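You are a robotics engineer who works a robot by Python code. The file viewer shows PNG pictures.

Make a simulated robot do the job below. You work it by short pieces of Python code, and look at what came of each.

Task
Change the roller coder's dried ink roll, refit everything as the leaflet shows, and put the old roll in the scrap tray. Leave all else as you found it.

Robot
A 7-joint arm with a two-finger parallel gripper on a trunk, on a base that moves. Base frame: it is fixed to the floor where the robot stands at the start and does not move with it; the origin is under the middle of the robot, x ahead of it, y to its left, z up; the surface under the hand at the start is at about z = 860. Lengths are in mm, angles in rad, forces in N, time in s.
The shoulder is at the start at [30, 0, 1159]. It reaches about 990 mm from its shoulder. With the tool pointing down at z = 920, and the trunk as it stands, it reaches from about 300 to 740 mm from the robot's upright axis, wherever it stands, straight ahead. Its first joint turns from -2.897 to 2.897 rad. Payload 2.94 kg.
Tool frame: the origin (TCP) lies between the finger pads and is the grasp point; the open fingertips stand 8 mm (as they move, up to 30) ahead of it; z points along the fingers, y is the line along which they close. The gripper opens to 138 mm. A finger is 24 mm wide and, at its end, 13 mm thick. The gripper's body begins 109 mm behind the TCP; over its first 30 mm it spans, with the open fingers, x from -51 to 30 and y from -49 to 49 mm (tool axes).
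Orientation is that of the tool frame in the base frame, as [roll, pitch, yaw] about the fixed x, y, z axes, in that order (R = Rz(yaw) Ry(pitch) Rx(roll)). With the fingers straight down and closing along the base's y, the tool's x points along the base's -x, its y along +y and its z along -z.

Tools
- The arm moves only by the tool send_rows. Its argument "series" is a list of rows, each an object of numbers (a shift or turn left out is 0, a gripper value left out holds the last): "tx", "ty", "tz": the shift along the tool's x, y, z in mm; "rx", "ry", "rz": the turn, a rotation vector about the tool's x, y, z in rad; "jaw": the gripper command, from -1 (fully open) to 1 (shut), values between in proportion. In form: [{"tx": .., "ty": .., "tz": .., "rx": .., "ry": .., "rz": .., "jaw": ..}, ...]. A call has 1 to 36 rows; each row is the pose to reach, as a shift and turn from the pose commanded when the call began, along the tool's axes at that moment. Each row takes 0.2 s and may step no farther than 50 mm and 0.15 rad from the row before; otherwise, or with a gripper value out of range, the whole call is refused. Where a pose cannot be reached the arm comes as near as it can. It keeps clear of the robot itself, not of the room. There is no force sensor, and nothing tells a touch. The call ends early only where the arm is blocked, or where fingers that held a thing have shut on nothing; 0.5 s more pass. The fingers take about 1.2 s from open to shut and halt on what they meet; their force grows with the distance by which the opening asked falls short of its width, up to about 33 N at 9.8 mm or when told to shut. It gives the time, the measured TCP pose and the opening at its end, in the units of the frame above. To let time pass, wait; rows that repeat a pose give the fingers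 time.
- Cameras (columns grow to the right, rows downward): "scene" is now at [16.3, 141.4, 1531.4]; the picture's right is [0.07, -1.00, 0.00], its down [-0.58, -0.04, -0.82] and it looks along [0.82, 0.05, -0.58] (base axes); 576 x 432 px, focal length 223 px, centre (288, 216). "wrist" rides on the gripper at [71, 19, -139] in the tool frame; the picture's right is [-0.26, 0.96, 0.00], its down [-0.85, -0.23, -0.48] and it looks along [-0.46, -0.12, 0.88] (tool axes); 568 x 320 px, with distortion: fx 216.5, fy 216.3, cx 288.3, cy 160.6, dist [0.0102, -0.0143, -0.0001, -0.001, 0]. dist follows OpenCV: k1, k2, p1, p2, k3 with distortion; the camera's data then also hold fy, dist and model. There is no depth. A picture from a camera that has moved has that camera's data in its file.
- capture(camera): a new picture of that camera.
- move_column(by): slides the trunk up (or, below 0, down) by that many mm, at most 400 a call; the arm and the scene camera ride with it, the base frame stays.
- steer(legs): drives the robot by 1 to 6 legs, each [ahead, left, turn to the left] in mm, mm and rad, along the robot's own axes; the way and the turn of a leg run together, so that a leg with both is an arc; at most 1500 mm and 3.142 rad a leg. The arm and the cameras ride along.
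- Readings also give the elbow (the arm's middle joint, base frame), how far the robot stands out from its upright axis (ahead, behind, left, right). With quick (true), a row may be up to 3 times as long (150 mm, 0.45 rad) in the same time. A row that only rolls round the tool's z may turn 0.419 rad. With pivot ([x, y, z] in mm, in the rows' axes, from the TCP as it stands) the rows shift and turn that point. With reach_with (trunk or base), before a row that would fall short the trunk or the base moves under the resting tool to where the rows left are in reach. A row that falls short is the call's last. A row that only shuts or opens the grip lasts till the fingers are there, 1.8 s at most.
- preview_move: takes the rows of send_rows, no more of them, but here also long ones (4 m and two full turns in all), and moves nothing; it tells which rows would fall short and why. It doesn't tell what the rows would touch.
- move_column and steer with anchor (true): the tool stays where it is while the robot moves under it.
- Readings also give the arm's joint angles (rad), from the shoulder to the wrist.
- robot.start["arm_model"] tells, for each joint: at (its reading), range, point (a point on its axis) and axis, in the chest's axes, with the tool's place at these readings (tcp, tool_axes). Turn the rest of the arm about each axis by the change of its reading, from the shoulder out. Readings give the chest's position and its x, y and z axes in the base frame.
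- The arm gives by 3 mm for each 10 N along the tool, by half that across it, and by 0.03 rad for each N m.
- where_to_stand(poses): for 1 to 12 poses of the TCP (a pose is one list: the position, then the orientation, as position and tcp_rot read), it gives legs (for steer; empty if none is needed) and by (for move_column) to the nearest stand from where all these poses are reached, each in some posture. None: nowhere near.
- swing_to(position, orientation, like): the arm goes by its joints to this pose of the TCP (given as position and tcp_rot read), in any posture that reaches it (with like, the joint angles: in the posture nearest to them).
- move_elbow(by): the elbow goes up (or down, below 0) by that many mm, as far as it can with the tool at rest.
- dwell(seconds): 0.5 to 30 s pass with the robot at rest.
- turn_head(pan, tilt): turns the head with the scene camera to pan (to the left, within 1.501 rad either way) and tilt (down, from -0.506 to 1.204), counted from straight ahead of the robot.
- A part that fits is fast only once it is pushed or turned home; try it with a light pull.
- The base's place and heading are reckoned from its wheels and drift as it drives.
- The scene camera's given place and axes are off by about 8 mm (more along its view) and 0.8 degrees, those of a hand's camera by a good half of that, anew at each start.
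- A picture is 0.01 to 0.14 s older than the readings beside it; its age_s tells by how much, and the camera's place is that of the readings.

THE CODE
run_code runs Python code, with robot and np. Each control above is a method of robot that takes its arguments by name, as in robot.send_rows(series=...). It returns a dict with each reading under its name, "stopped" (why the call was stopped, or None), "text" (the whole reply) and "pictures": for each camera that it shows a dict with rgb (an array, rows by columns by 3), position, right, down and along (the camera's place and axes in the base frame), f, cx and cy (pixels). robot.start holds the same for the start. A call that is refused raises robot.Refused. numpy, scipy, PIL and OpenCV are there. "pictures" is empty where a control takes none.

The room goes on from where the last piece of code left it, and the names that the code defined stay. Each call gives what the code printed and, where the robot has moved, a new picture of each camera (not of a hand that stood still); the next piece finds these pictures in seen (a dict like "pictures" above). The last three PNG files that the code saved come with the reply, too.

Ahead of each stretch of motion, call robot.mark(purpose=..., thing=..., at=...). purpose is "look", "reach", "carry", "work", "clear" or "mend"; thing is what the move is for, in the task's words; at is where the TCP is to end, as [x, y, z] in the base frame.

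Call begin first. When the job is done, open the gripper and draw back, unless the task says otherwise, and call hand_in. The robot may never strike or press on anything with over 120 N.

Request:
begin()

```text
The code runs in /workdir/runs/start0.
t: 0.0
position: [255.7, -232.8, 1104.9]
tcp_rot: [3.141, 0.0, -3.141]
opening: 137.8
joint angles: [0.73, -0.086, -0.066, 2.175, -0.007, 1.052, -0.792]
elbow: [29.4, -1.4, 1520.9]
trunk travel left (down, up): [-379.0, 75.0]
robot x, y, heading: [0.9, 0.3, -0.005]
stands out: [307.0, 283.0, 283.0, 326.0]
chest position: [-0.0, -1.6, 1159.7]
chest axes: [[1.0, 0.0, 0.0], [0.0, 1.0, 0.0], [0.0, 0.0, 1.0]]
head pan, tilt: [0.066, 0.614]
at 0 s; pictures: scene, wrist
```

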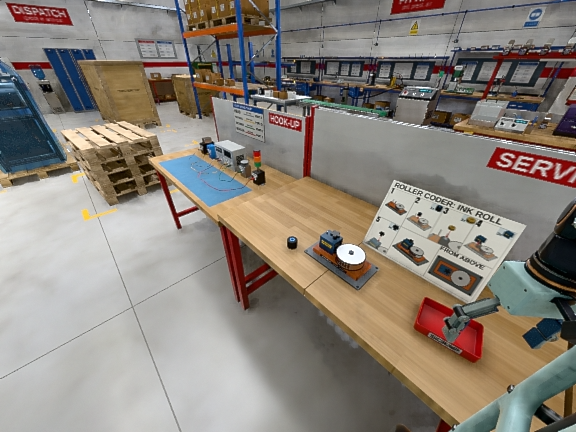

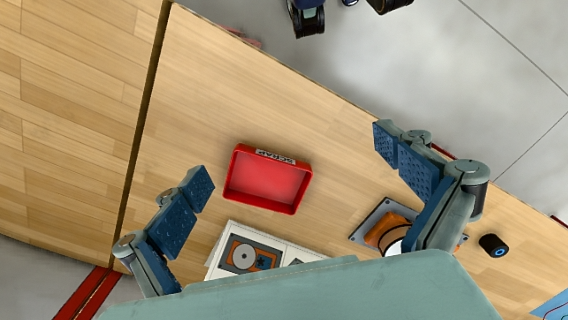

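```python
from PIL import Image
import cv2
print({k:(v if k not in('pictures',) else None) for k,v in robot.start.items()})
for c,p in robot.start['pictures'].items():
    print(c,{k:v for k,v in p.items() if k!='rgb'})
def crop(p,box,s,name):
    im=Image.fromarray(p['rgb'] if isinstance(p,dict) else p).crop(box)
    im=im.resize((int(im.width*s),int(im.height*s)),Image.LANCZOS); im.save(name)
P=robot.start['pictures']
crop(P['scene'],(355,170,535,310),7,'a.png')
crop(P['scene'],(275,215,395,300),9,'b.png')
```

```text
{'stopped': None, 'text': 't: 0.0\nposition: [255.7, -232.8, 1104.9]\ntcp_rot: [3.141, 0.0, -3.141]\nopening: 137.8\njoint angles: [0.73, -0.086, -0.066, 2.175, -0.007, 1.052, -0.792]\nelbow: [29.4, -1.4, 1520.9]\ntrunk travel left (down, up): [-379.0, 75.0]\nrobot x, y, heading: [0.9, 0.3, -0.005]\nstands out: [307.0, 283.0, 283.0, 326.0]\nchest position: [-0.0, -1.6, 1159.7]\nchest axes: [[1.0, 0.0, 0.0], [0.0, 1.0, 0.0], [0.0, 0.0, 1.0]]\nhead pan, tilt: [0.066, 0.614]', 't': 0.0, 'position': [255.7, -232.8, 1104.9], 'tcp_rot': [3.141, 0.0, -3.141], 'opening': 137.8, 'joint angles': [0.73, -0.086, -0.066, 2.175, -0.007, 1.052, -0.792], 'elbow': [29.4, -1.4, 1520.9], 'trunk travel left (down, up)': [-379.0, 75.0], 'robot x, y, heading': [0.9, 0.3, -0.005], 'stands out': [307.0, 283.0, 283.0, 326.0], 'chest position': [-0.0, -1.6, 1159.7], 'chest axes': [[1.0, 0.0, 0.0], [0.0, 1.0, 0.0], [0.0, 0.0, 1.0]], 'head pan, tilt': [0.066, 0.614], 'pictures': None, 'arm_model': {'at': [0.73025, -0.0857, -0.06615, 2.17485, -0.00663, 1.05208, -0.79273], 'range': [[-2.86234, 2.86234], [-1.46608, 2.05949], [-2.56563, 2.56563], [0.03491, 2.56563], [-2.86234, 2.86234], [-2.00713, 2.00713], [-3.00197, 3.00197]], 'point': [[30.0, 0.0, -140.0], [30.0, 0.0, 0.0], [23.1, 6.2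, 107.6], [30.9, -3.8, 361.6], [110.9, -85.4, 335.8], [255.9, -232.6, 217.8], [255.9, -232.6, 147.8]], 'axis': [[0.0, 0.0, -1.0], [0.6671, 0.745, 0.0], [-0.0637, 0.0571, 0.9963], [0.7147, 0.6994, 0.0057], [0.6095, -0.6188, -0.4957], [0.7124, 0.7018, 0.0], [0.0, -0.0001, -1.0]], 'slides': [False, False, False, False, False, False, False], 'tcp': [255.9, -232.6, -54.2], 'tool_axes': [[-1.0, 0.0001, 0.0], [0.0001, 1.0, -0.0001], [0.0, -0.0001, -1.0]]}}
scene {'position': array([  16.3,  141.4, 1531.4]), 'right': array([ 0.0666, -0.9978,  0.    ]), 'down': array([-0.5752, -0.0384, -0.8171]), 'along': array([ 0.8153,  0.0545, -0.5765]), 'f': 223.2, 'cx': 288.0, 'cy': 216.0, 'age_s': 0.041}
wrist {'position': array([ 184.9, -215.1, 1243.2]), 'right': array([2.623e-01, 9.650e-01, 9.000e-04]), 'down': array([ 0.8488, -0.2312,  0.4754]), 'along': array([ 0.459 , -0.1239, -0.8798]), 'f': 216.5, 'cx': 288.3, 'cy': 160.6, 'fy': 216.3, 'dist': array([ 0.0102, -0.0143, -0.0001, -0.001 ,  0.    ]), 'model': 'radial', 'age_s': 0.028}
at 0 s; pictures: a.png, b.png
```

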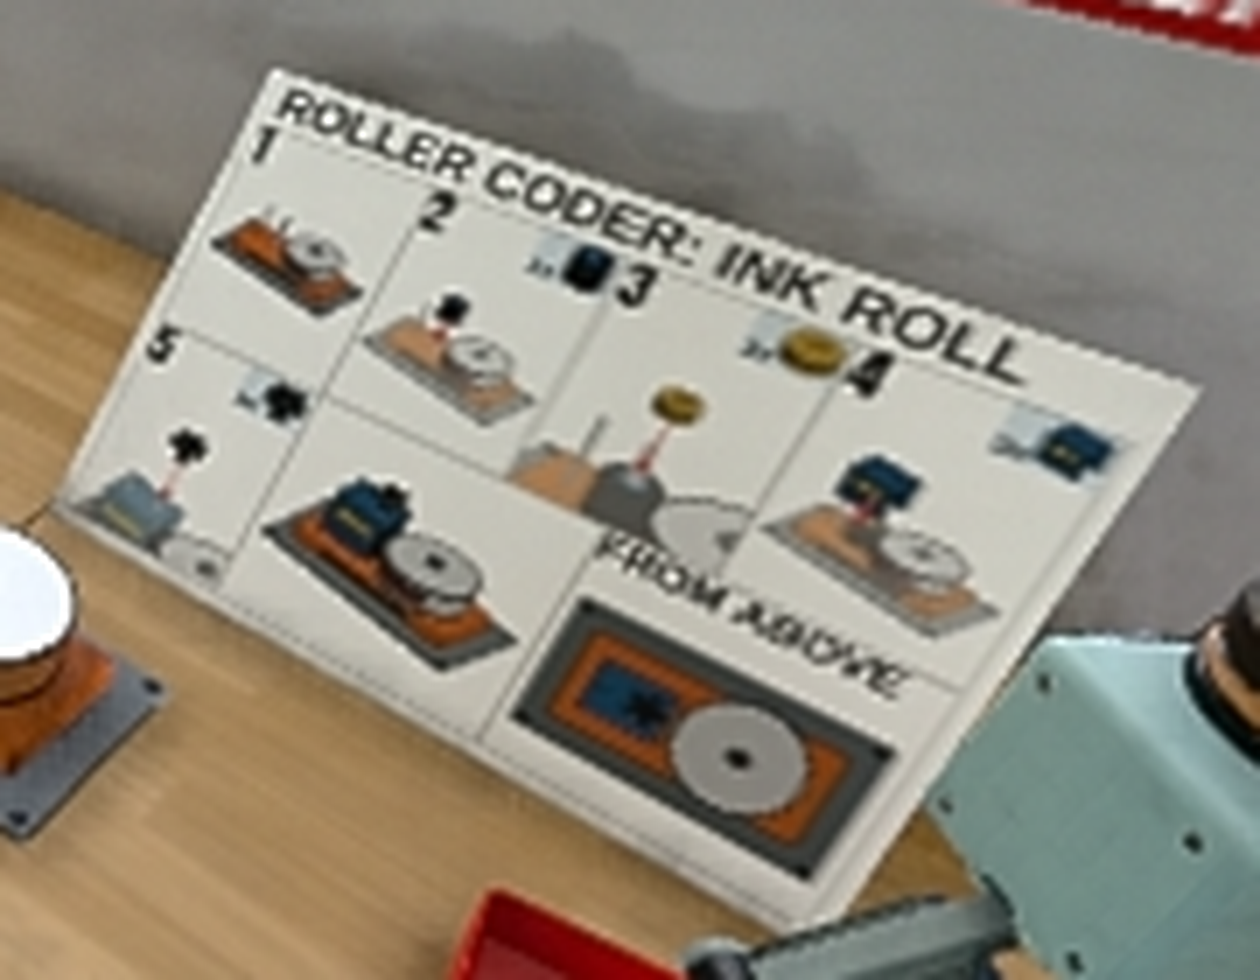

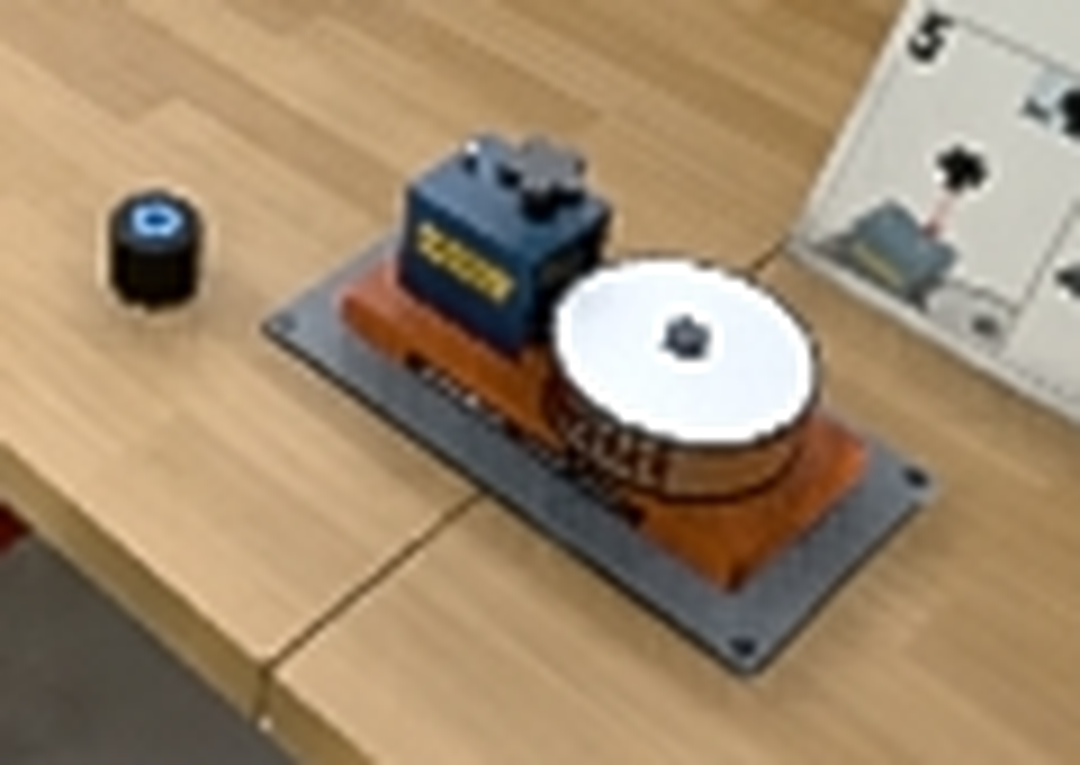

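```python
from scipy.spatial.transform import Rotation as Rot
np.set_printoptions(precision=3,suppress=True)
def ray(p,u,v):
    if 'dist' in p:
        K=np.array([[p['f'],0,p['cx']],[0,p['fy'],p['cy']],[0,0,1]])
        x,y=cv2.undistortPoints(np.array([[[u,v]]],float),K,np.array(p['dist']))[0,0]
    else:
        x=(u-p['cx'])/p['f']; y=(v-p['cy'])/p['f']
    d=np.array(p['along'])+x*np.array(p['right'])+y*np.array(p['down'])
    return np.array(p['position'],float),d/np.linalg.norm(d)
def hit(p,u,v,z):
    o,d=ray(p,u,v); return o+d*(z-o[2])/d[2]
def proj(p,X):
    X=np.atleast_2d(np.array(X,float))-p['position']
    c=np.stack([X@p['right'],X@p['down'],X@p['along']],1)
    if 'dist' in p:
        K=np.array([[p['f'],0,p['cx']],[0,p['fy'],p['cy']],[0,0,1]])
        return cv2.projectPoints(c,np.zeros(3),np.zeros(3),K,np.array(p['dist']))[0][:,0]
    return np.stack([p['cx']+p['f']*c[:,0]/c[:,2],p['cy']+p['f']*c[:,1]/c[:,2]],1)
def tri(obs):
    A=np.zeros((3,3));b=np.zeros(3)
    for p,u,v in obs:
        o,d=ray(p,u,v);M=np.eye(3)-np.outer(d,d);A+=M;b+=M@o
    X=np.linalg.solve(A,b)
    return X,[np.round(proj(p,X)[0]-[u,v],2) for p,u,v in obs]
S0=P['scene'];W0=P['wrist']
for n,(u,v) in dict(plateFL=(304.3,251),plateFR=(358,290),plateBR=(379,269),roll=(292,246),edge1=(304,293),edge2=(217,213),edge3=(450,420),back1=(308,177),leafL=(363,243),leafR=(470,303),tray=(448,335)).items():
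    print(n,hit(S0,u,v,860))
for n,(u,v) in dict(plateFR=(385,196),plateBR=(348,238),roll=(488,241),e1=(175,3),e2=(370,112),tray=(266,180)).items():
    print(n,hit(W0,u,v,860))
print(tri([(S0,358,290),(W0,385,196)]),tri([(S0,379,269),(W0,348,238)]),tri([(S0,291.7,239),(W0,499,252)]))
crop(W0,(180,120,530,300),4,'a.png')
```

```text
plateFL [711.842 118.161 860.   ]
plateFR [527.72  -73.442 860.   ]
plateBR [ 631.362 -173.531  860.   ]
roll [739.407 172.173 860.   ]
edge1 [502.526 117.721 860.   ]
edge2 [968.276 583.545 860.   ]
edge3 [ 187.747 -216.193  860.   ]
back1 [1443.184   97.749  860.   ]
leafL [ 779.914 -142.361  860.   ]
leafR [ 500.463 -439.299  860.   ]
tray [ 385.367 -310.5    860.   ]
plateFR [526.68  -86.398 860.   ]
plateBR [ 635.732 -182.967  860.   ]
roll [742.5  159.92 860.  ]
e1 [  92.323 -358.701  860.   ]
e2 [ 327.66  -101.605  860.   ]
tray [ 417.446 -326.76   860.   ]
(array([543.294, -79.886, 840.506]), [array([ 0.  , -0.17]), array([-0.03, -0.27])]) (array([ 646.566, -181.244,  847.309]), [array([ 0.2 , -0.67]), array([ 0.04, -1.16])]) (array([763.449, 174.788, 880.096]), [array([ 0.02, -0.12]), array([-0.05, -0.26])])
at 0 s; pictures: a.png
```

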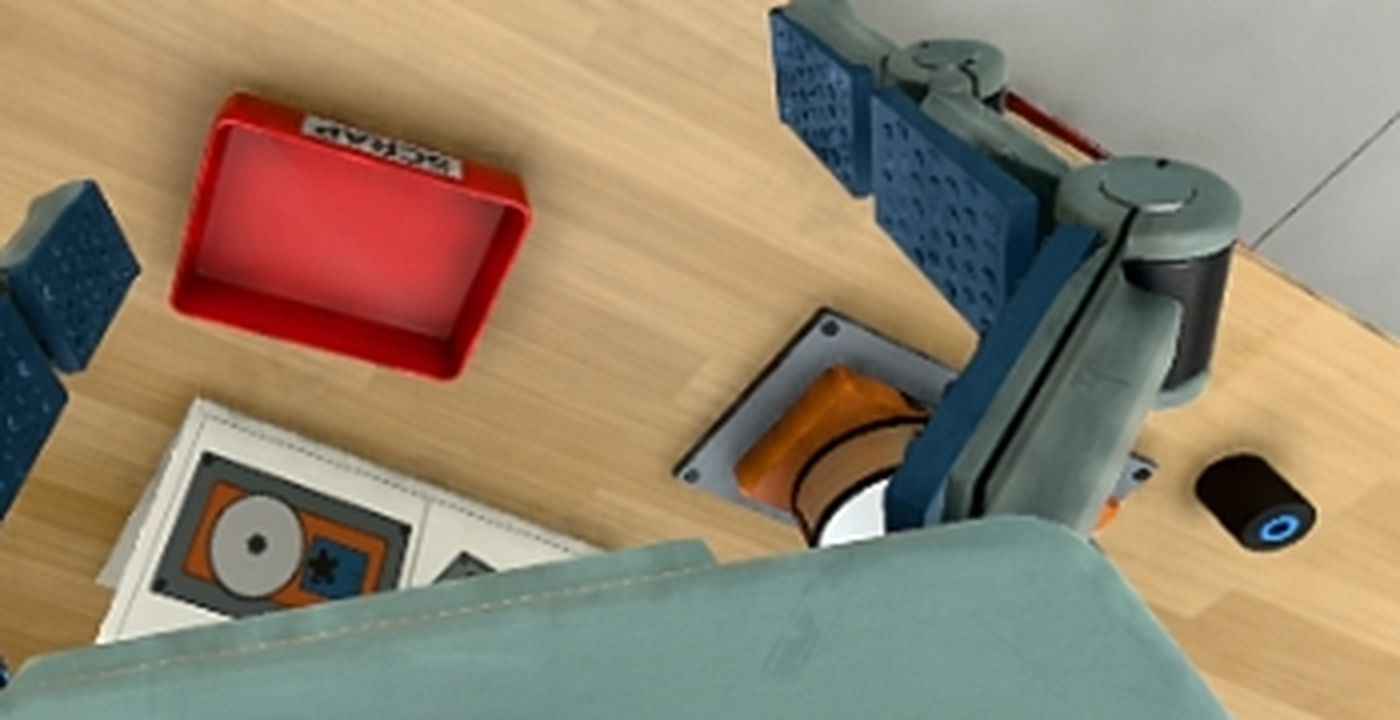

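```python
th=np.radians(-44); n_=np.array([np.cos(th),np.sin(th),0]); e_=np.array([-np.sin(th),np.cos(th),0])
def ne(X): return np.array([X@n_,X@e_,X[2]])
for nme,(p,u,v,z) in dict(leg1=(S0,246,308,0),leg1b=(S0,239,302,0),leg2=(S0,441,428,780),wheel=(W0,308,25,50),wheel2=(W0,390,5,50),legw=(W0,255,43,0),e1=(W0,175,3,850),e2=(W0,370,112,850),e3=(W0,560,226,850),e4=(S0,304,293,850),e5=(S0,450,420,850),e6=(S0,217,213,850),knob=(S0,335.5,233.5,950),lTL=(S0,394,180,1050),lTR=(S0,526,225,1050),lBL=(S0,363,243,850),lBR=(S0,470,303,850)).items():
    X=hit(p,u,v,z);print(nme,X,ne(X))
def XYZ(n,e,z): return n*n_+e*e_+np.array([0,0,z])
o=[np.pi,0,np.pi+th]
print(robot.where_to_stand(poses=[list(XYZ(495,524,950))+o,list(XYZ(422,660,870))+o,list(XYZ(528,60,900))+o]))
crop(W0,(200,0,450,80),5,'a.png')
```

```text
leg1 [964.818 521.074   0.   ] [ 332.064 1045.048    0.   ]
leg1b [1011.17   585.968    0.   ] [ 320.327 1123.928    0.   ]
leg2 [ 191.077 -228.55   780.   ] [296.213 -31.672 780.   ]
wheel [ 136.013 -104.8     50.   ] [170.64   19.095  50.   ]
wheel2 [156.909 270.397  50.   ] [-74.963 303.506  50.   ]
legw [ 139.436 -374.925    0.   ] [ 360.746 -172.838    0.   ]
e1 [  89.907 -362.448  850.   ] [ 316.452 -198.269  850.   ]
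e2 [331.385 -98.643 850.   ] [306.902 159.242 850.   ]
e3 [757.293 352.14  850.   ] [300.134 779.369 850.   ]
e4 [509.768 117.368 850.   ] [285.166 438.542 850.   ]
e5 [ 190.301 -221.519  850.   ] [290.771 -27.153 850.   ]
e6 [982.455 590.13  850.   ] [ 296.78  1106.975  850.   ]
knob [728.227  -4.599 950.   ] [527.038 502.561 950.   ]
lTL [1033.532 -305.86  1050.   ] [ 955.93   497.934 1050.   ]
lTR [ 698.077 -657.193 1050.   ] [ 958.679   12.18  1050.   ]
lBL [ 791.288 -146.587  850.   ] [671.033 444.228 850.   ]
lBR [ 507.675 -447.948  850.   ] [676.361  30.434 850.   ]
{'stopped': None, 'text': 'legs: [[225.0, 150.0, 0.0]]\nby: 0.0', 'legs': [[225.0, 150.0, 0.0]], 'by': 0.0, 'pictures': {}}
at 0 s; pictures: scene, wrist, a.png
```

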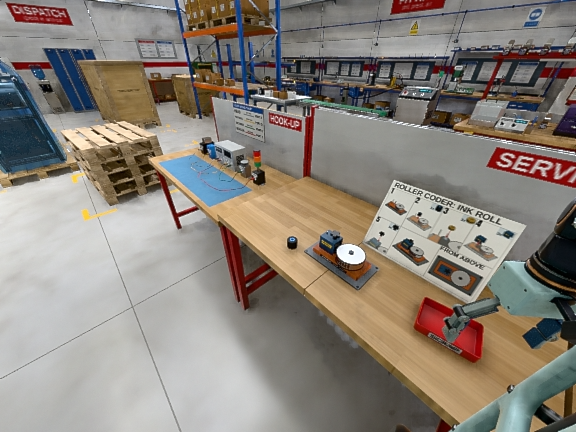

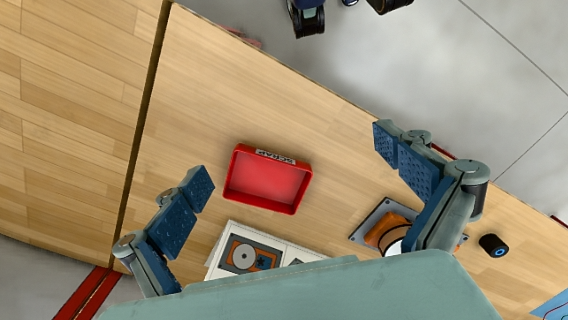

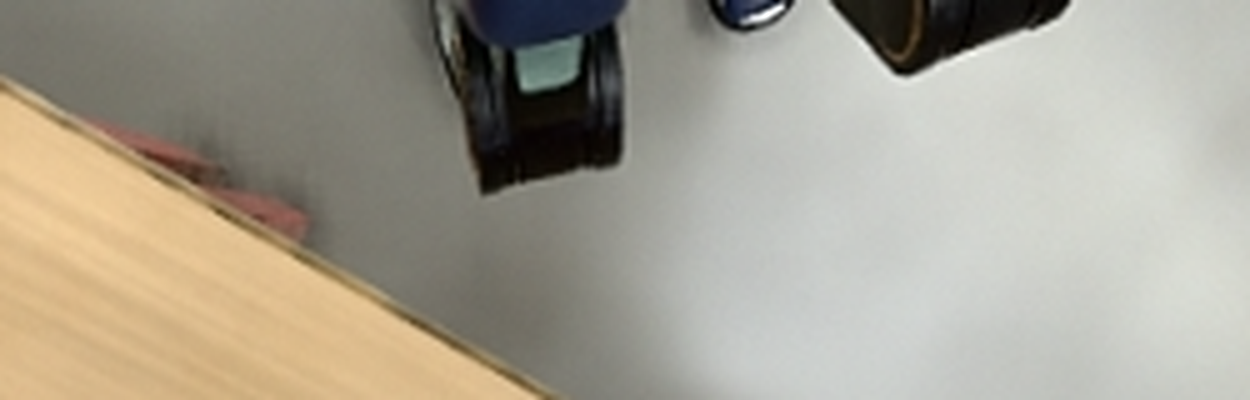

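```python
phi=th+0.005
D=XYZ(-10,400,0)[:2]
M=np.array([[np.sin(phi),-(1-np.cos(phi))],[1-np.cos(phi),np.sin(phi)]])/phi
v=np.linalg.solve(M,D);print(v,phi)
robot.mark(purpose="reach",thing="roller coder",at=[float(x) for x in XYZ(245,168,1105)])
r=robot.steer(legs=[[float(v[0]),float(v[1]),float(phi)]])
print(r['text'])
r=robot.turn_head(pan=-0.15,tilt=0.8)
print(r['text'])
```

```text
[144.998 383.501] -0.762944870877505
t: 3.9
position: [293.0, -50.5, 1104.0]
tcp_rot: [-3.14, 0.0, 2.377]
opening: 137.8
joint angles: [0.73, -0.086, -0.066, 2.175, -0.007, 1.052, -0.792]
elbow: [289.2, 270.9, 1517.7]
trunk travel left (down, up): [-379.0, 75.0]
robot x, y, heading: [268.1, 293.8, -0.765]
stands out: [307.0, 283.0, 283.0, 326.0]
chest position: [269.5, 294.9, 1158.8]
chest axes: [[0.7214, -0.6925, 0.0002], [0.6925, 0.7214, 0.0], [-0.0001, 0.0001, 1.0]]
head pan, tilt: [0.066, 0.614]
t: 5.0
position: [293.2, -50.6, 1103.9]
tcp_rot: [-3.14, 0.0, 2.377]
opening: 137.8
joint angles: [0.73, -0.086, -0.066, 2.175, -0.007, 1.052, -0.792]
elbow: [288.5, 270.0, 1521.0]
trunk travel left (down, up): [-379.0, 75.0]
robot x, y, heading: [268.2, 293.8, -0.765]
stands out: [307.0, 283.0, 283.0, 326.0]
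chest position: [269.7, 294.8, 1158.8]
chest axes: [[0.7215, -0.6924, 0.0], [0.6924, 0.7215, 0.0], [0.0, 0.0, 1.0]]
head pan, tilt: [-0.148, 0.799]
at 5 s; pictures: scene, wrist
```

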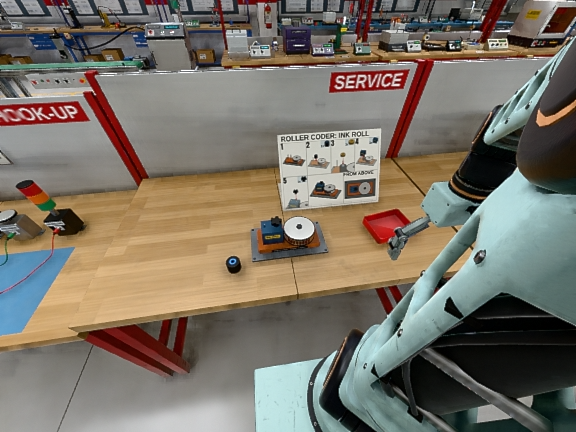

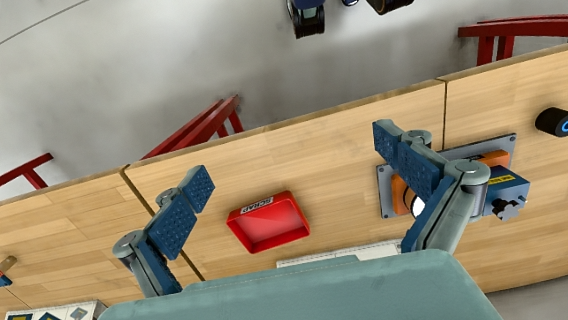

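```python
th=-0.765; RN=Rot.from_euler('z',th).as_matrix()   # N frame -> base
def toN(p):
    q=dict(p)
    for k in('position','right','down','along'): q[k]=RN.T@np.array(p[k],float)
    return q
S1=toN(seen['scene']);W1=toN(seen['wrist']);S0n=toN(S0);W0n=toN(W0)
print(S1['position'],W1['position'])
crop(S1,(215,200,345,285),9,'a.png')
crop(W1,(368,90,568,240),6,'b.png')
crop(S1,(270,120,390,220),9,'c.png')
```

```text
[  -2.309  521.223 1514.3  ] [ 175.417  184.622 1243.5  ]
at 5 s; pictures: a.png, b.png, c.png
```

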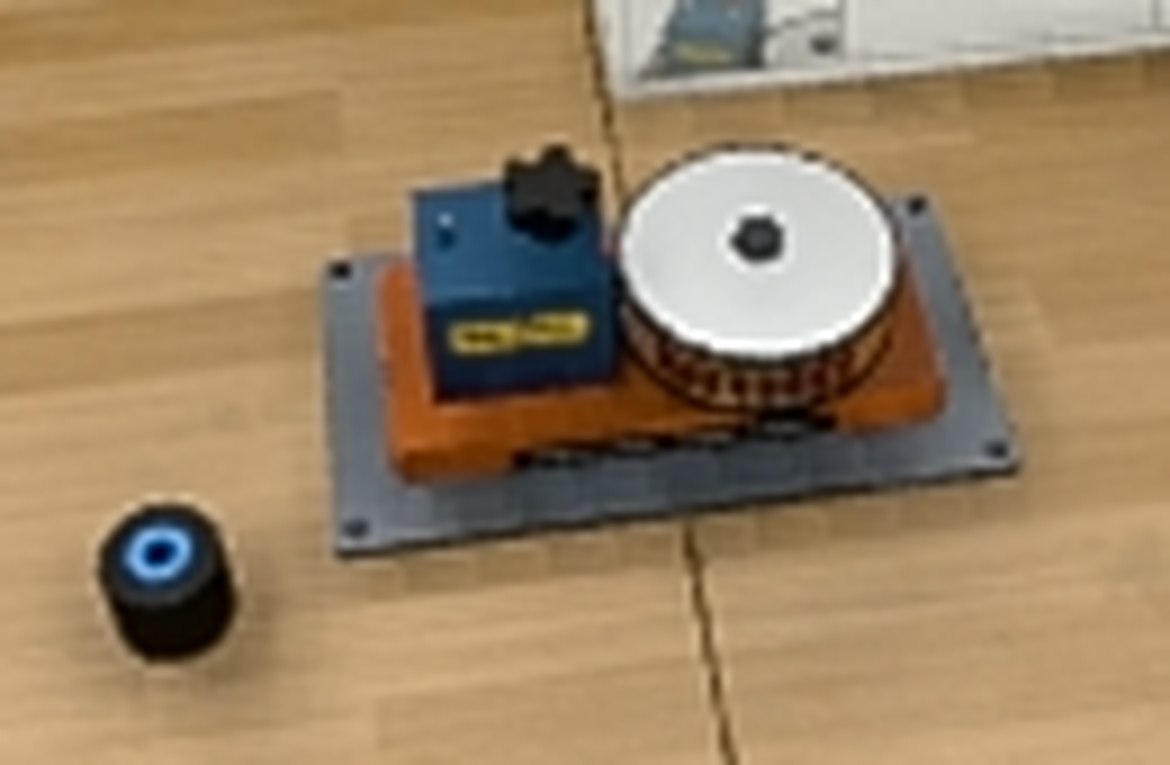

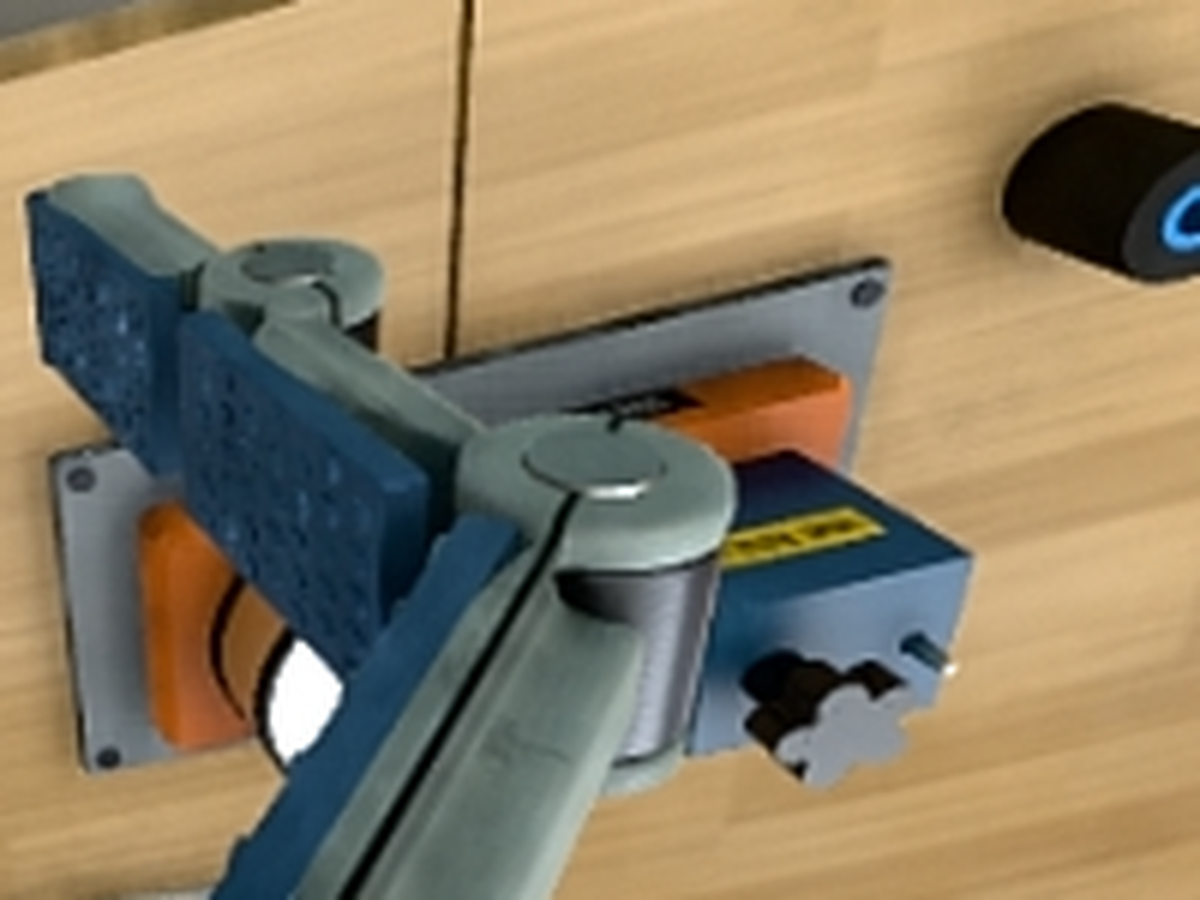

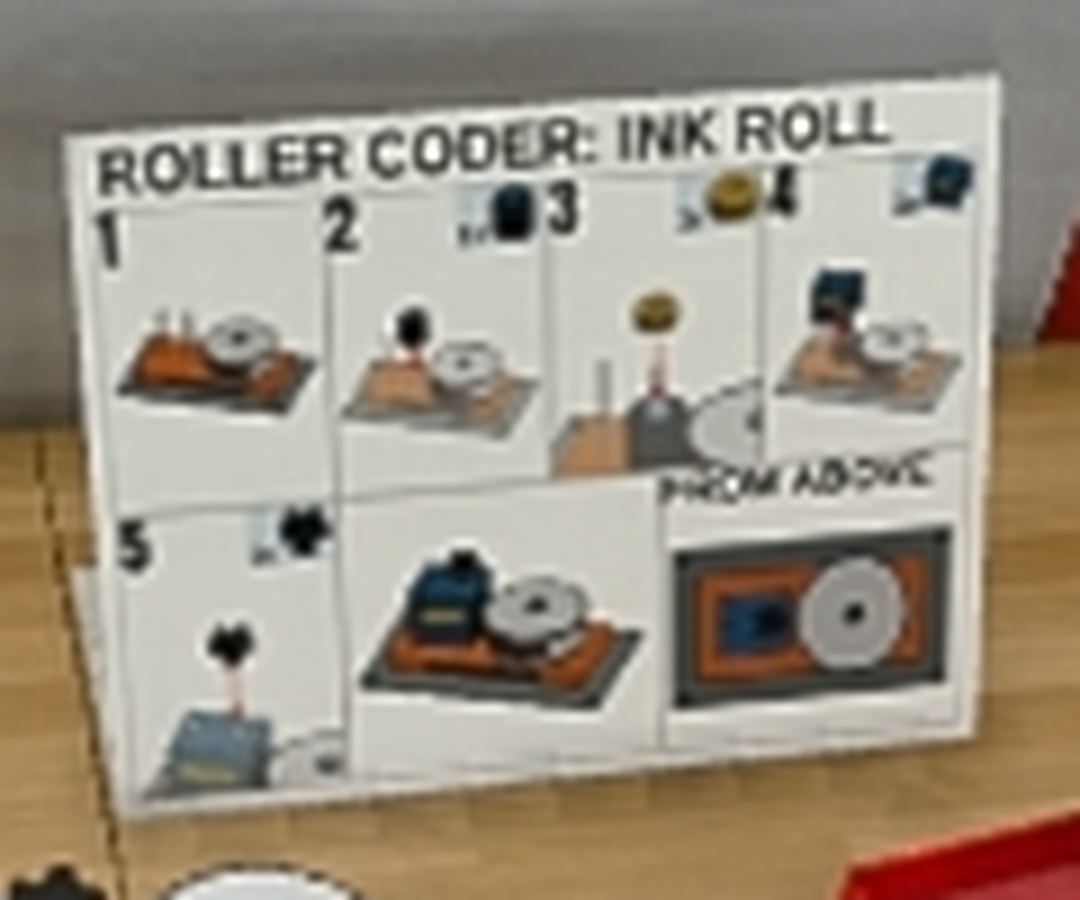

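```python
def cp(box,s,X,Y): return (box[0]+X/s,box[1]+Y/s)
a=lambda X,Y:(S1,)+cp((215,200),9,X,Y)
b=lambda X,Y:(W1,)+cp((368,90),6,X,Y)
c0=lambda X,Y:(S0n,)+cp((275,215),9,X,Y)
d0=lambda X,Y:(W0n,)+cp((180,120),4,X,Y)
for nme,o in dict(sFL=[a(353,527),b(866,292),c0(285,325)],sFR=[a(996,449),b(80,478),c0(742,647),d0(829,327)],sBR=[a(917,205),b(108,757),c0(915,476),d0(692,475)],knob=[a(552,180),b(845,733),c0(545,165)],pin=[a(445,219),b(950,668),c0(472,147)],hoodFLtop=[a(425,303),b(972,555),c0(407,187)],hoodFLbot=[a(436,400),b(790,450),c0(398,283)],rolltop=[a(158,552),b(1197,217),c0(155,218),d0(1278,528)],wheel=[a(757,236),c0(686,335)]).items():
    print(nme,*tri(o))
l1=lambda X,Y:(S1,)+cp((270,120),9,X,Y)
l0=lambda X,Y:(S0n,)+cp((355,170),7,X,Y)
print(tri([l1(64,135),l0(272,68)]),tri([l1(1000,73),l0(1203,385)]),tri([l1(125,820),l0(52,508)]),tri([l1(977,737),l0(812,935),d0(197,400)]))

def state(r):
    global ST
    ST=r
    return RN.T@np.array(r['position']), RN.T@Rot.from_euler('xyz',r['tcp_rot']).as_matrix()
R0=np.diag([-1.,1,-1])
def Rd(yaw=0,pitch=0): # tool down, yaw about up; pitch>0: fingers point forward
    return Rot.from_euler('z',yaw).as_matrix()@Rot.from_euler('y',-pitch).as_matrix()@R0
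print(state(r))
```

```text
sFL [449.248 574.597 848.689] [array([-0.39,  0.23]), array([ 1.74, -0.86]), array([0.94, 0.3 ])]
sFR [447.467 317.64  856.059] [array([-0.28, -0.86]), array([ 2.84, -1.42]), array([1.61, 0.39]), array([ 0.03, -1.85])]
sBR [577.12  317.776 859.846] [array([-0.01, -0.67]), array([ 2.04, -0.9 ]), array([1.16, 0.11]), array([ 0.05, -1.58])]
knob [513.068 484.996 966.146] [array([-0.42, -0.03]), array([ 3.  , -0.95]), array([1.25, 0.62])]
pin [513.644 526.071 951.163] [array([-0.39, -0.16]), array([ 2.43, -0.74]), array([0.9 , 0.62])]
hoodFLtop [484.146 536.909 938.104] [array([-0.45, -0.05]), array([ 2.51, -1.16]), array([1.1, 0.5])]
hoodFLbot [486.528 537.699 875.238] [array([-0.46,  0.02]), array([ 2.76, -0.54]), array([1.05, 0.79])]
rolltop [426.253 642.535 884.931] [array([-0.39, -0.24]), array([ 4.04, -0.8 ]), array([0.86, 0.54]), array([-0.83, -1.02])]
wheel [505.879 405.538 928.988] [array([-0.  ,  0.03]), array([ 0.  , -0.02])]
(array([ 808.286,  441.37 , 1120.235]), [array([0.  , 0.12]), array([ 0.04, -0.09])]) (array([ 807.744,   22.822, 1120.056]), [array([ 0.01, -0.1 ]), array([-0.07,  0.1 ])]) (array([657.783, 439.408, 862.159]), [array([ 0.  , -0.26]), array([-0.17,  0.19])]) (array([655.201,  26.269, 867.59 ]), [array([-0.24, -1.43]), array([0.4 , 0.59]), array([ 1.51, -2.03])])
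(array([ 246.552,  166.55 , 1103.9  ]), array([[-1.   , -0.   ,  0.   ],
       [-0.   ,  1.   , -0.002],
       [ 0.   , -0.002, -1.   ]]))
at 5 s; pictures: none, as the robot has not moved
```

```python
from scipy.interpolate import PchipInterpolator, CubicSpline
p_,R_=state(r)
CMD=dict(p=p_.copy(),R=R_.copy(),w=138.)
LOG=[]
def jaw(w): return float(np.clip(1-w/69.,-1,1))
def mark(purpose,thing,at): robot.mark(purpose=purpose,thing=thing,at=[float(x) for x in RN@np.array(at,float)])
def mkrows(poses):
    rows=[]
    for p,R,w in poses:
        t=CMD['R'].T@(np.array(p,float)-CMD['p']); rv=Rot.from_matrix(CMD['R'].T@R).as_rotvec()
        d=dict(tx=float(t[0]),ty=float(t[1]),tz=float(t[2]),rx=float(rv[0]),ry=float(rv[1]),rz=float(rv[2]))
        if w is not None: d['jaw']=jaw(w)
        rows.append(d)
    return rows
def send(poses,**kw):
    r=robot.send_rows(series=mkrows(poses),**kw)
    p,R=state(r)
    CMD['p']=np.array(poses[-1][0],float);CMD['R']=poses[-1][1].copy()
    for q in poses:
        if q[2] is not None: CMD['w']=q[2]
    print('t',r['t'],'stopped',r['stopped'],'| at',p.round(1),'err',(p-CMD['p']).round(2),'rot err',Rot.from_matrix(R@CMD['R'].T).as_rotvec().round(4),'open',r['opening'],'q',r['joint angles'])
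    if r['stopped']: print(r['text'])
    LOG.append(dict(p=p,R=R,open=r['opening'],pics={k:toN(v) for k,v in r['pictures'].items()},r=r,cmd=dict(CMD)))
    return r
def path(wps,v=40.,w=0.11,blend=30.,ease=True):
    """wps: list of (p,R,width or None). Rounded corners, eased ends; v mm a row."""
    Ps=[CMD['p']]+[np.array(x[0],float) for x in wps]; Rs=[CMD['R']]+[x[1] for x in wps]
    Ws=[CMD['w']]
    for x in wps: Ws.append(Ws[-1] if x[2] is None else x[2])
    V=[np.r_[p,Rot.from_matrix(R@Rs[0].T).as_rotvec()*v/w,ww] for p,R,ww in zip(Ps,Rs,Ws)]
    L=lambda d:np.maximum(np.linalg.norm(d[...,:3],axis=-1),np.linalg.norm(d[...,3:6],axis=-1))+1e-9
    pts=[V[0]]
    for i in range(1,len(V)-1):
        la,lb=L(V[i]-V[i-1]),L(V[i+1]-V[i]); bl=blend[i-1] if hasattr(blend,'__len__') else blend
        A=V[i]+(V[i-1]-V[i])*min(bl/la,0.5 if i>1 else 1);B=V[i]+(V[i+1]-V[i])*min(bl/lb,0.5 if i<len(V)-2 else 1)
        for s in np.linspace(0,1,15): pts.append((1-s)**2*A+2*s*(1-s)*V[i]+s*s*B)
    pts.append(V[-1]);pts=np.array(pts)
    S=np.r_[0,np.cumsum(L(np.diff(pts,axis=0)))]
    n=1
    while True:
        k=np.arange(n); sp=np.minimum(1,np.minimum((k+1)/2.5,(n-k)/3.0)) if ease else np.ones(n)
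        if sp.sum()*v>=S[-1]: break
        n+=1
    ss=np.cumsum(sp)/sp.sum()*S[-1]
    out=[];chg=any(x[2] is not None for x in wps)
    for s in ss:
        q=np.array([np.interp(s,S,pts[:,j]) for j in range(7)])
        out.append((q[:3],Rot.from_rotvec(q[3:6]*w/v).as_matrix()@Rs[0],q[6] if chg else None))
    return out
ps=path([((520,310,1075),Rd(0,0.42),None)])
print(len(ps),robot.preview_move(series=mkrows(ps))['text'])
mark('look','leaflet',ps[-1][0])
r=send(ps);print(r['text'],r['pictures'].keys())
W2=LOG[-1]['pics']['wrist']
crop(W2,(0,0,568,320),2.6,'a.png')
```

```text
10 every row is in reach
t 7.5 stopped None | at [ 518.9  310.2 1076.4] err [-1.13  0.15  1.4 ] rot err [-0.002  0.007 -0.004] open 137.8 q [0.382, 0.183, 0.175, 2.03, 0.103, 0.529, -0.291]
t: 7.5
position: [589.1, -135.6, 1076.4]
tcp_rot: [-3.139, 0.413, 2.374]
opening: 137.8
joint angles: [0.382, 0.183, 0.175, 2.03, 0.103, 0.529, -0.291]
elbow: [337.9, 187.8, 1506.6]
joints allow a turn about the tool's z of: [3.491, -3.665]
trunk travel left (down, up): [-379.0, 75.0]
robot x, y, heading: [268.2, 293.7, -0.765]
stands out: [543.0, 283.0, 283.0, 283.0]
chest position: [269.7, 294.6, 1158.8]
chest axes: [[0.7215, -0.6924, -0.0001], [0.6924, 0.7215, 0.0001], [0.0, -0.0001, 1.0]]
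head pan, tilt: [-0.15, 0.799] dict_keys([])
Traceback (most recent call last):
  File "code7", line 55, in <module>
    W2=LOG[-1]['pics']['wrist']
       ~~~~~~~~~~~~~~~^^^^^^^^^
KeyError: 'wrist'
at 7 s; pictures: scene, wrist
```

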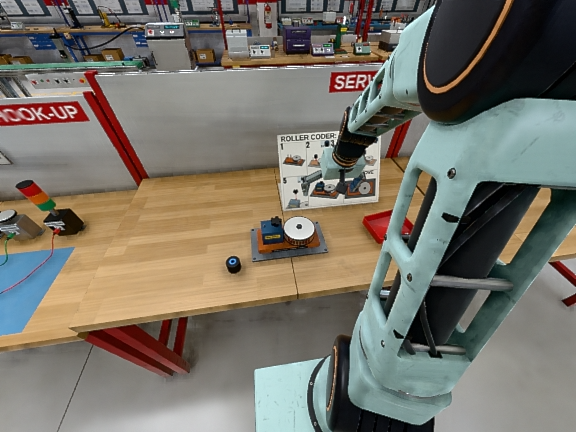

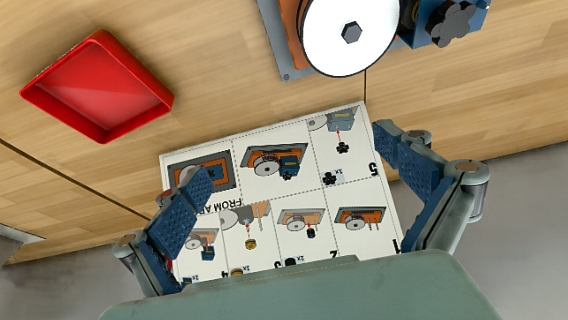

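```python
VIEWS={}
def snap(name,cam='wrist',n=4):
    rs=[robot.capture(camera=cam) for i in range(n)]
    ps=[x['pictures'][cam] for x in rs]
    q=toN(ps[-1]); q['rgb']=np.mean([p['rgb'].astype(float) for p in ps],0).round().astype(np.uint8)
    if 'position' in rs[-1]:
        q['tp'],q['tR']=state(rs[-1]); q['open']=rs[-1]['opening']
    else:
        q['tp'],q['tR'],q['open']=LOG[-1]['p'],LOG[-1]['R'],LOG[-1]['open']
    VIEWS[name]=q
    return q
def keep(name,cam='wrist'):
    q=toN(seen[cam]);q['tp'],q['tR'],q['open']=LOG[-1]['p'],LOG[-1]['R'],LOG[-1]['open'];VIEWS[name]=q;return q
W2=keep('W2')
def rect(p,O,U,V,w,h,name=None):
    jj,ii=np.meshgrid(np.arange(w),np.arange(h))
    X=np.array(O)+(jj.reshape(-1,1)+.5)/w*np.array(U)+(ii.reshape(-1,1)+.5)/h*np.array(V)
    uv=(proj(p,X)-0.5).reshape(h,w,2).astype(np.float32)
    im=cv2.remap(p['rgb'],uv[...,0],uv[...,1],cv2.INTER_LANCZOS4)
    if name: Image.fromarray(im).save(name)
    return im
rect(W2,(808,460,1120),(0,-450,0),(-158,0,-270),1400,980,'a.png')
crop(W2,(270,0,510,100),6,'b.png')
```

```text
at 7 s; pictures: a.png, b.png
```

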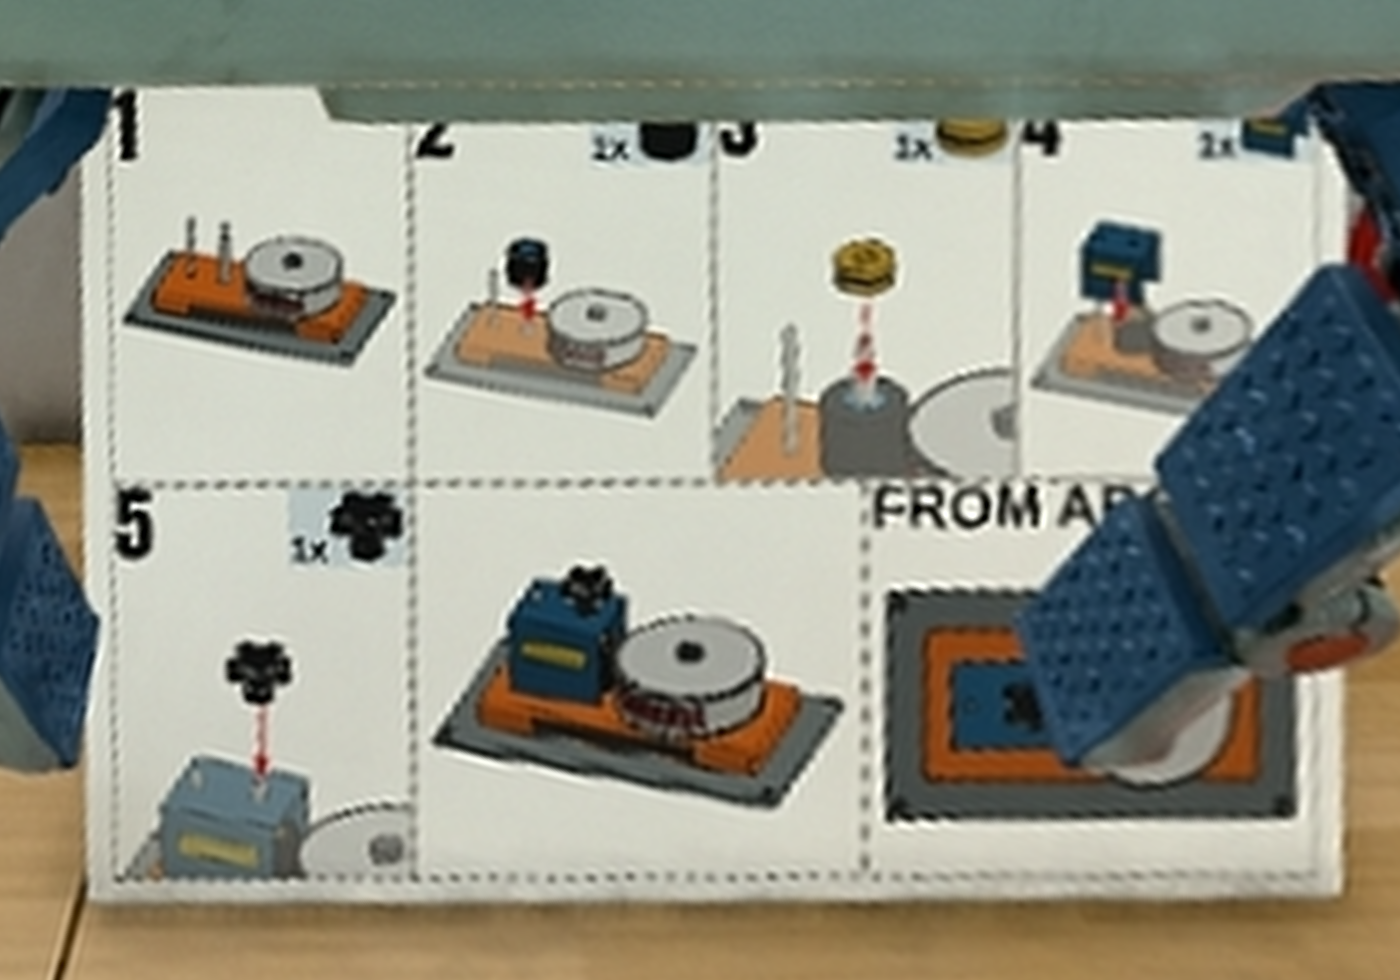

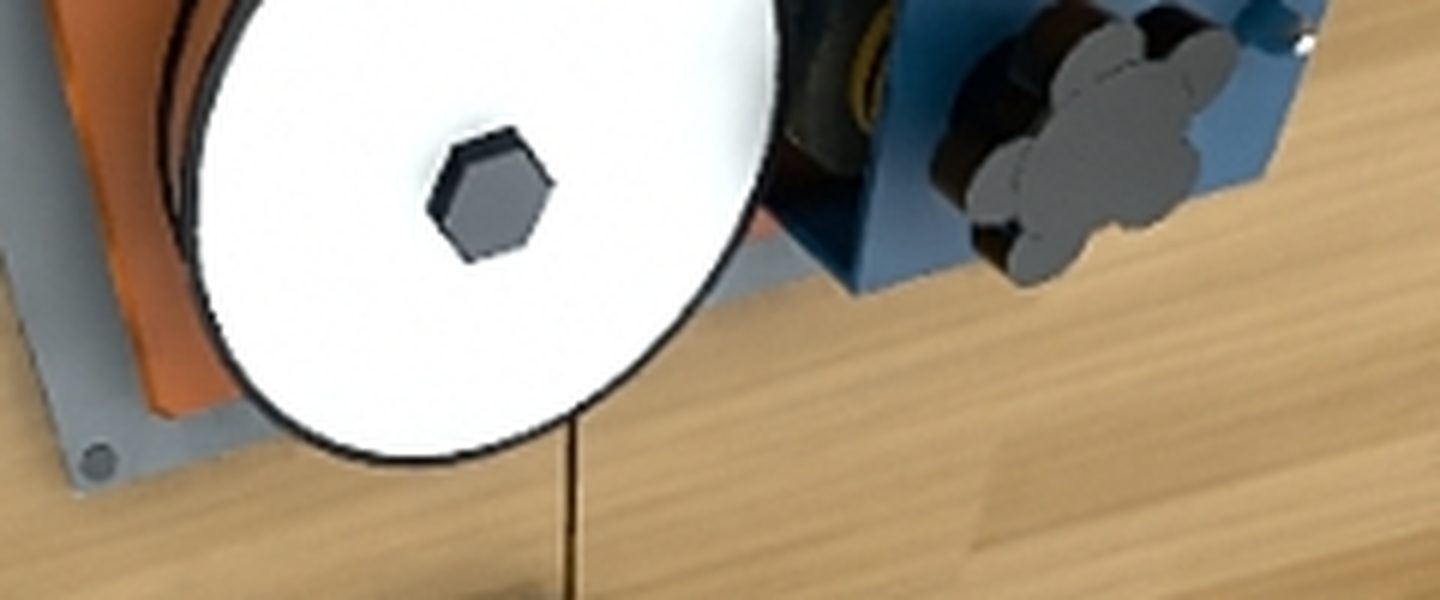

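```python
e2=lambda X,Y:(W2,)+cp((270,0),6,X,Y)
for nme,o in dict(sBR=[b(108,757),e2(98,461)],knob=[b(845,733),e2(1103,150)],pin=[b(950,668),e2(1304,43)],hoodBRtop=[b(690,755),e2(860,295)]).items():
    print(nme,*tri(o))
def top(p,c,z,half=60,s=8,name=None,grid=10):
    # view from above: up = +n, left = +e
    im=rect(p,(c[0]+half,c[1]+half,z),(0,-2*half,0),(-2*half,0,0),int(2*half*s),int(2*half*s)).copy()
    ov=im.copy()
    for g in range(int(np.ceil((c[0]-half)/grid))*grid,int(c[0]+half)+1,grid):
        y=int((c[0]+half-g)*s);cv2.line(ov,(0,y),(im.shape[1],y),(0,255,0),1);cv2.putText(im,str(g),(2,y-2),0,.45,(255,0,255),1)
    for g in range(int(np.ceil((c[1]-half)/grid))*grid,int(c[1]+half)+1,grid):
        x=int((c[1]+half-g)*s);cv2.line(ov,(x,0),(x,im.shape[0]),(0,255,0),1);cv2.putText(im,str(g),(x+2,12),0,.45,(255,0,255),1)
    im=cv2.addWeighted(im,.75,ov,.25,0)
    if name: Image.fromarray(im).save(name)
    return im
Image.fromarray(np.hstack([top(p,(512,490),966,50,5) for p in (W1,W2,S1)])).save('a.png')
```

```text
sBR [587.963 314.105 853.045] [array([-0.47,  0.74]), array([ 0.65, -1.21])]
knob [524.324 489.548 957.611] [array([ 0.1 , -0.01]), array([-0.15,  0.09])]
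pin [523.458 530.995 943.108] [array([-0.22,  0.02]), array([ 0.37, -0.1 ])]
hoodBRtop [556.249 471.137 928.354] [array([-0.61,  0.25]), array([ 0.97, -0.61])]
at 7 s; pictures: a.png
```

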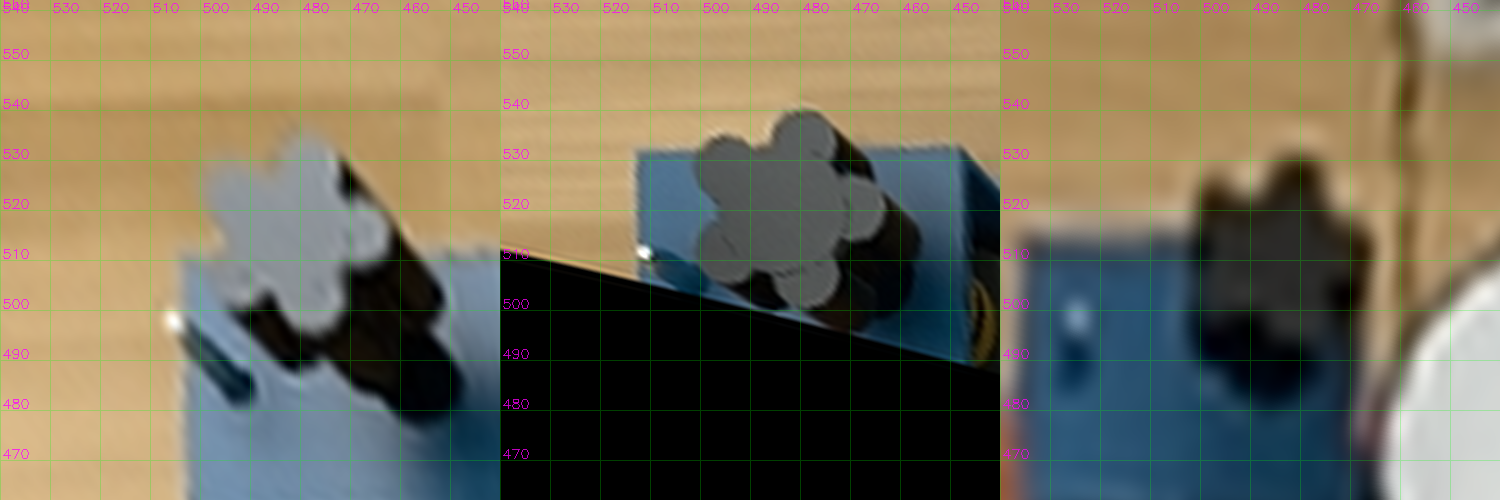

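```python
Y72=np.radians(72)
mark('reach','star knob',(523,489,975))
r=send(path([((521,425,1065),Rd(0.45,0.08),105)]))
W3=snap('W3')
r=send(path([((523,488,1040),Rd(Y72),72),((523,488,1015),Rd(Y72),66)],blend=20))
W4=snap('W4');S4=snap('S4','scene')
crop(W3,(0,0,568,320),2.6,'a.png');crop(W4,(0,0,568,320),2.6,'b.png');crop(S4,(215,150,345,285),7,'c.png')
print(W3['tp'],W4['tp'],W4['open'])
```

```text
t 9.4 stopped None | at [ 521.  425. 1066.] err [0.01 0.04 1.  ] rot err [-0.001  0.006  0.002] open 104.3 q [0.18, 0.38, 0.269, 1.724, -0.082, 0.983, -0.344]
t 11.8 stopped None | at [ 522.6  489.6 1016.5] err [-0.39  1.65  1.5 ] rot err [ 0.003 -0.    -0.   ] open 66.2 q [0.154, 0.536, 0.442, 1.674, -0.264, 0.991, -0.878]
[ 521.006  425.039 1066.   ] [ 522.607  489.65  1016.5  ] 66.2
at 12 s; pictures: scene, wrist, a.png, b.png, c.png
```

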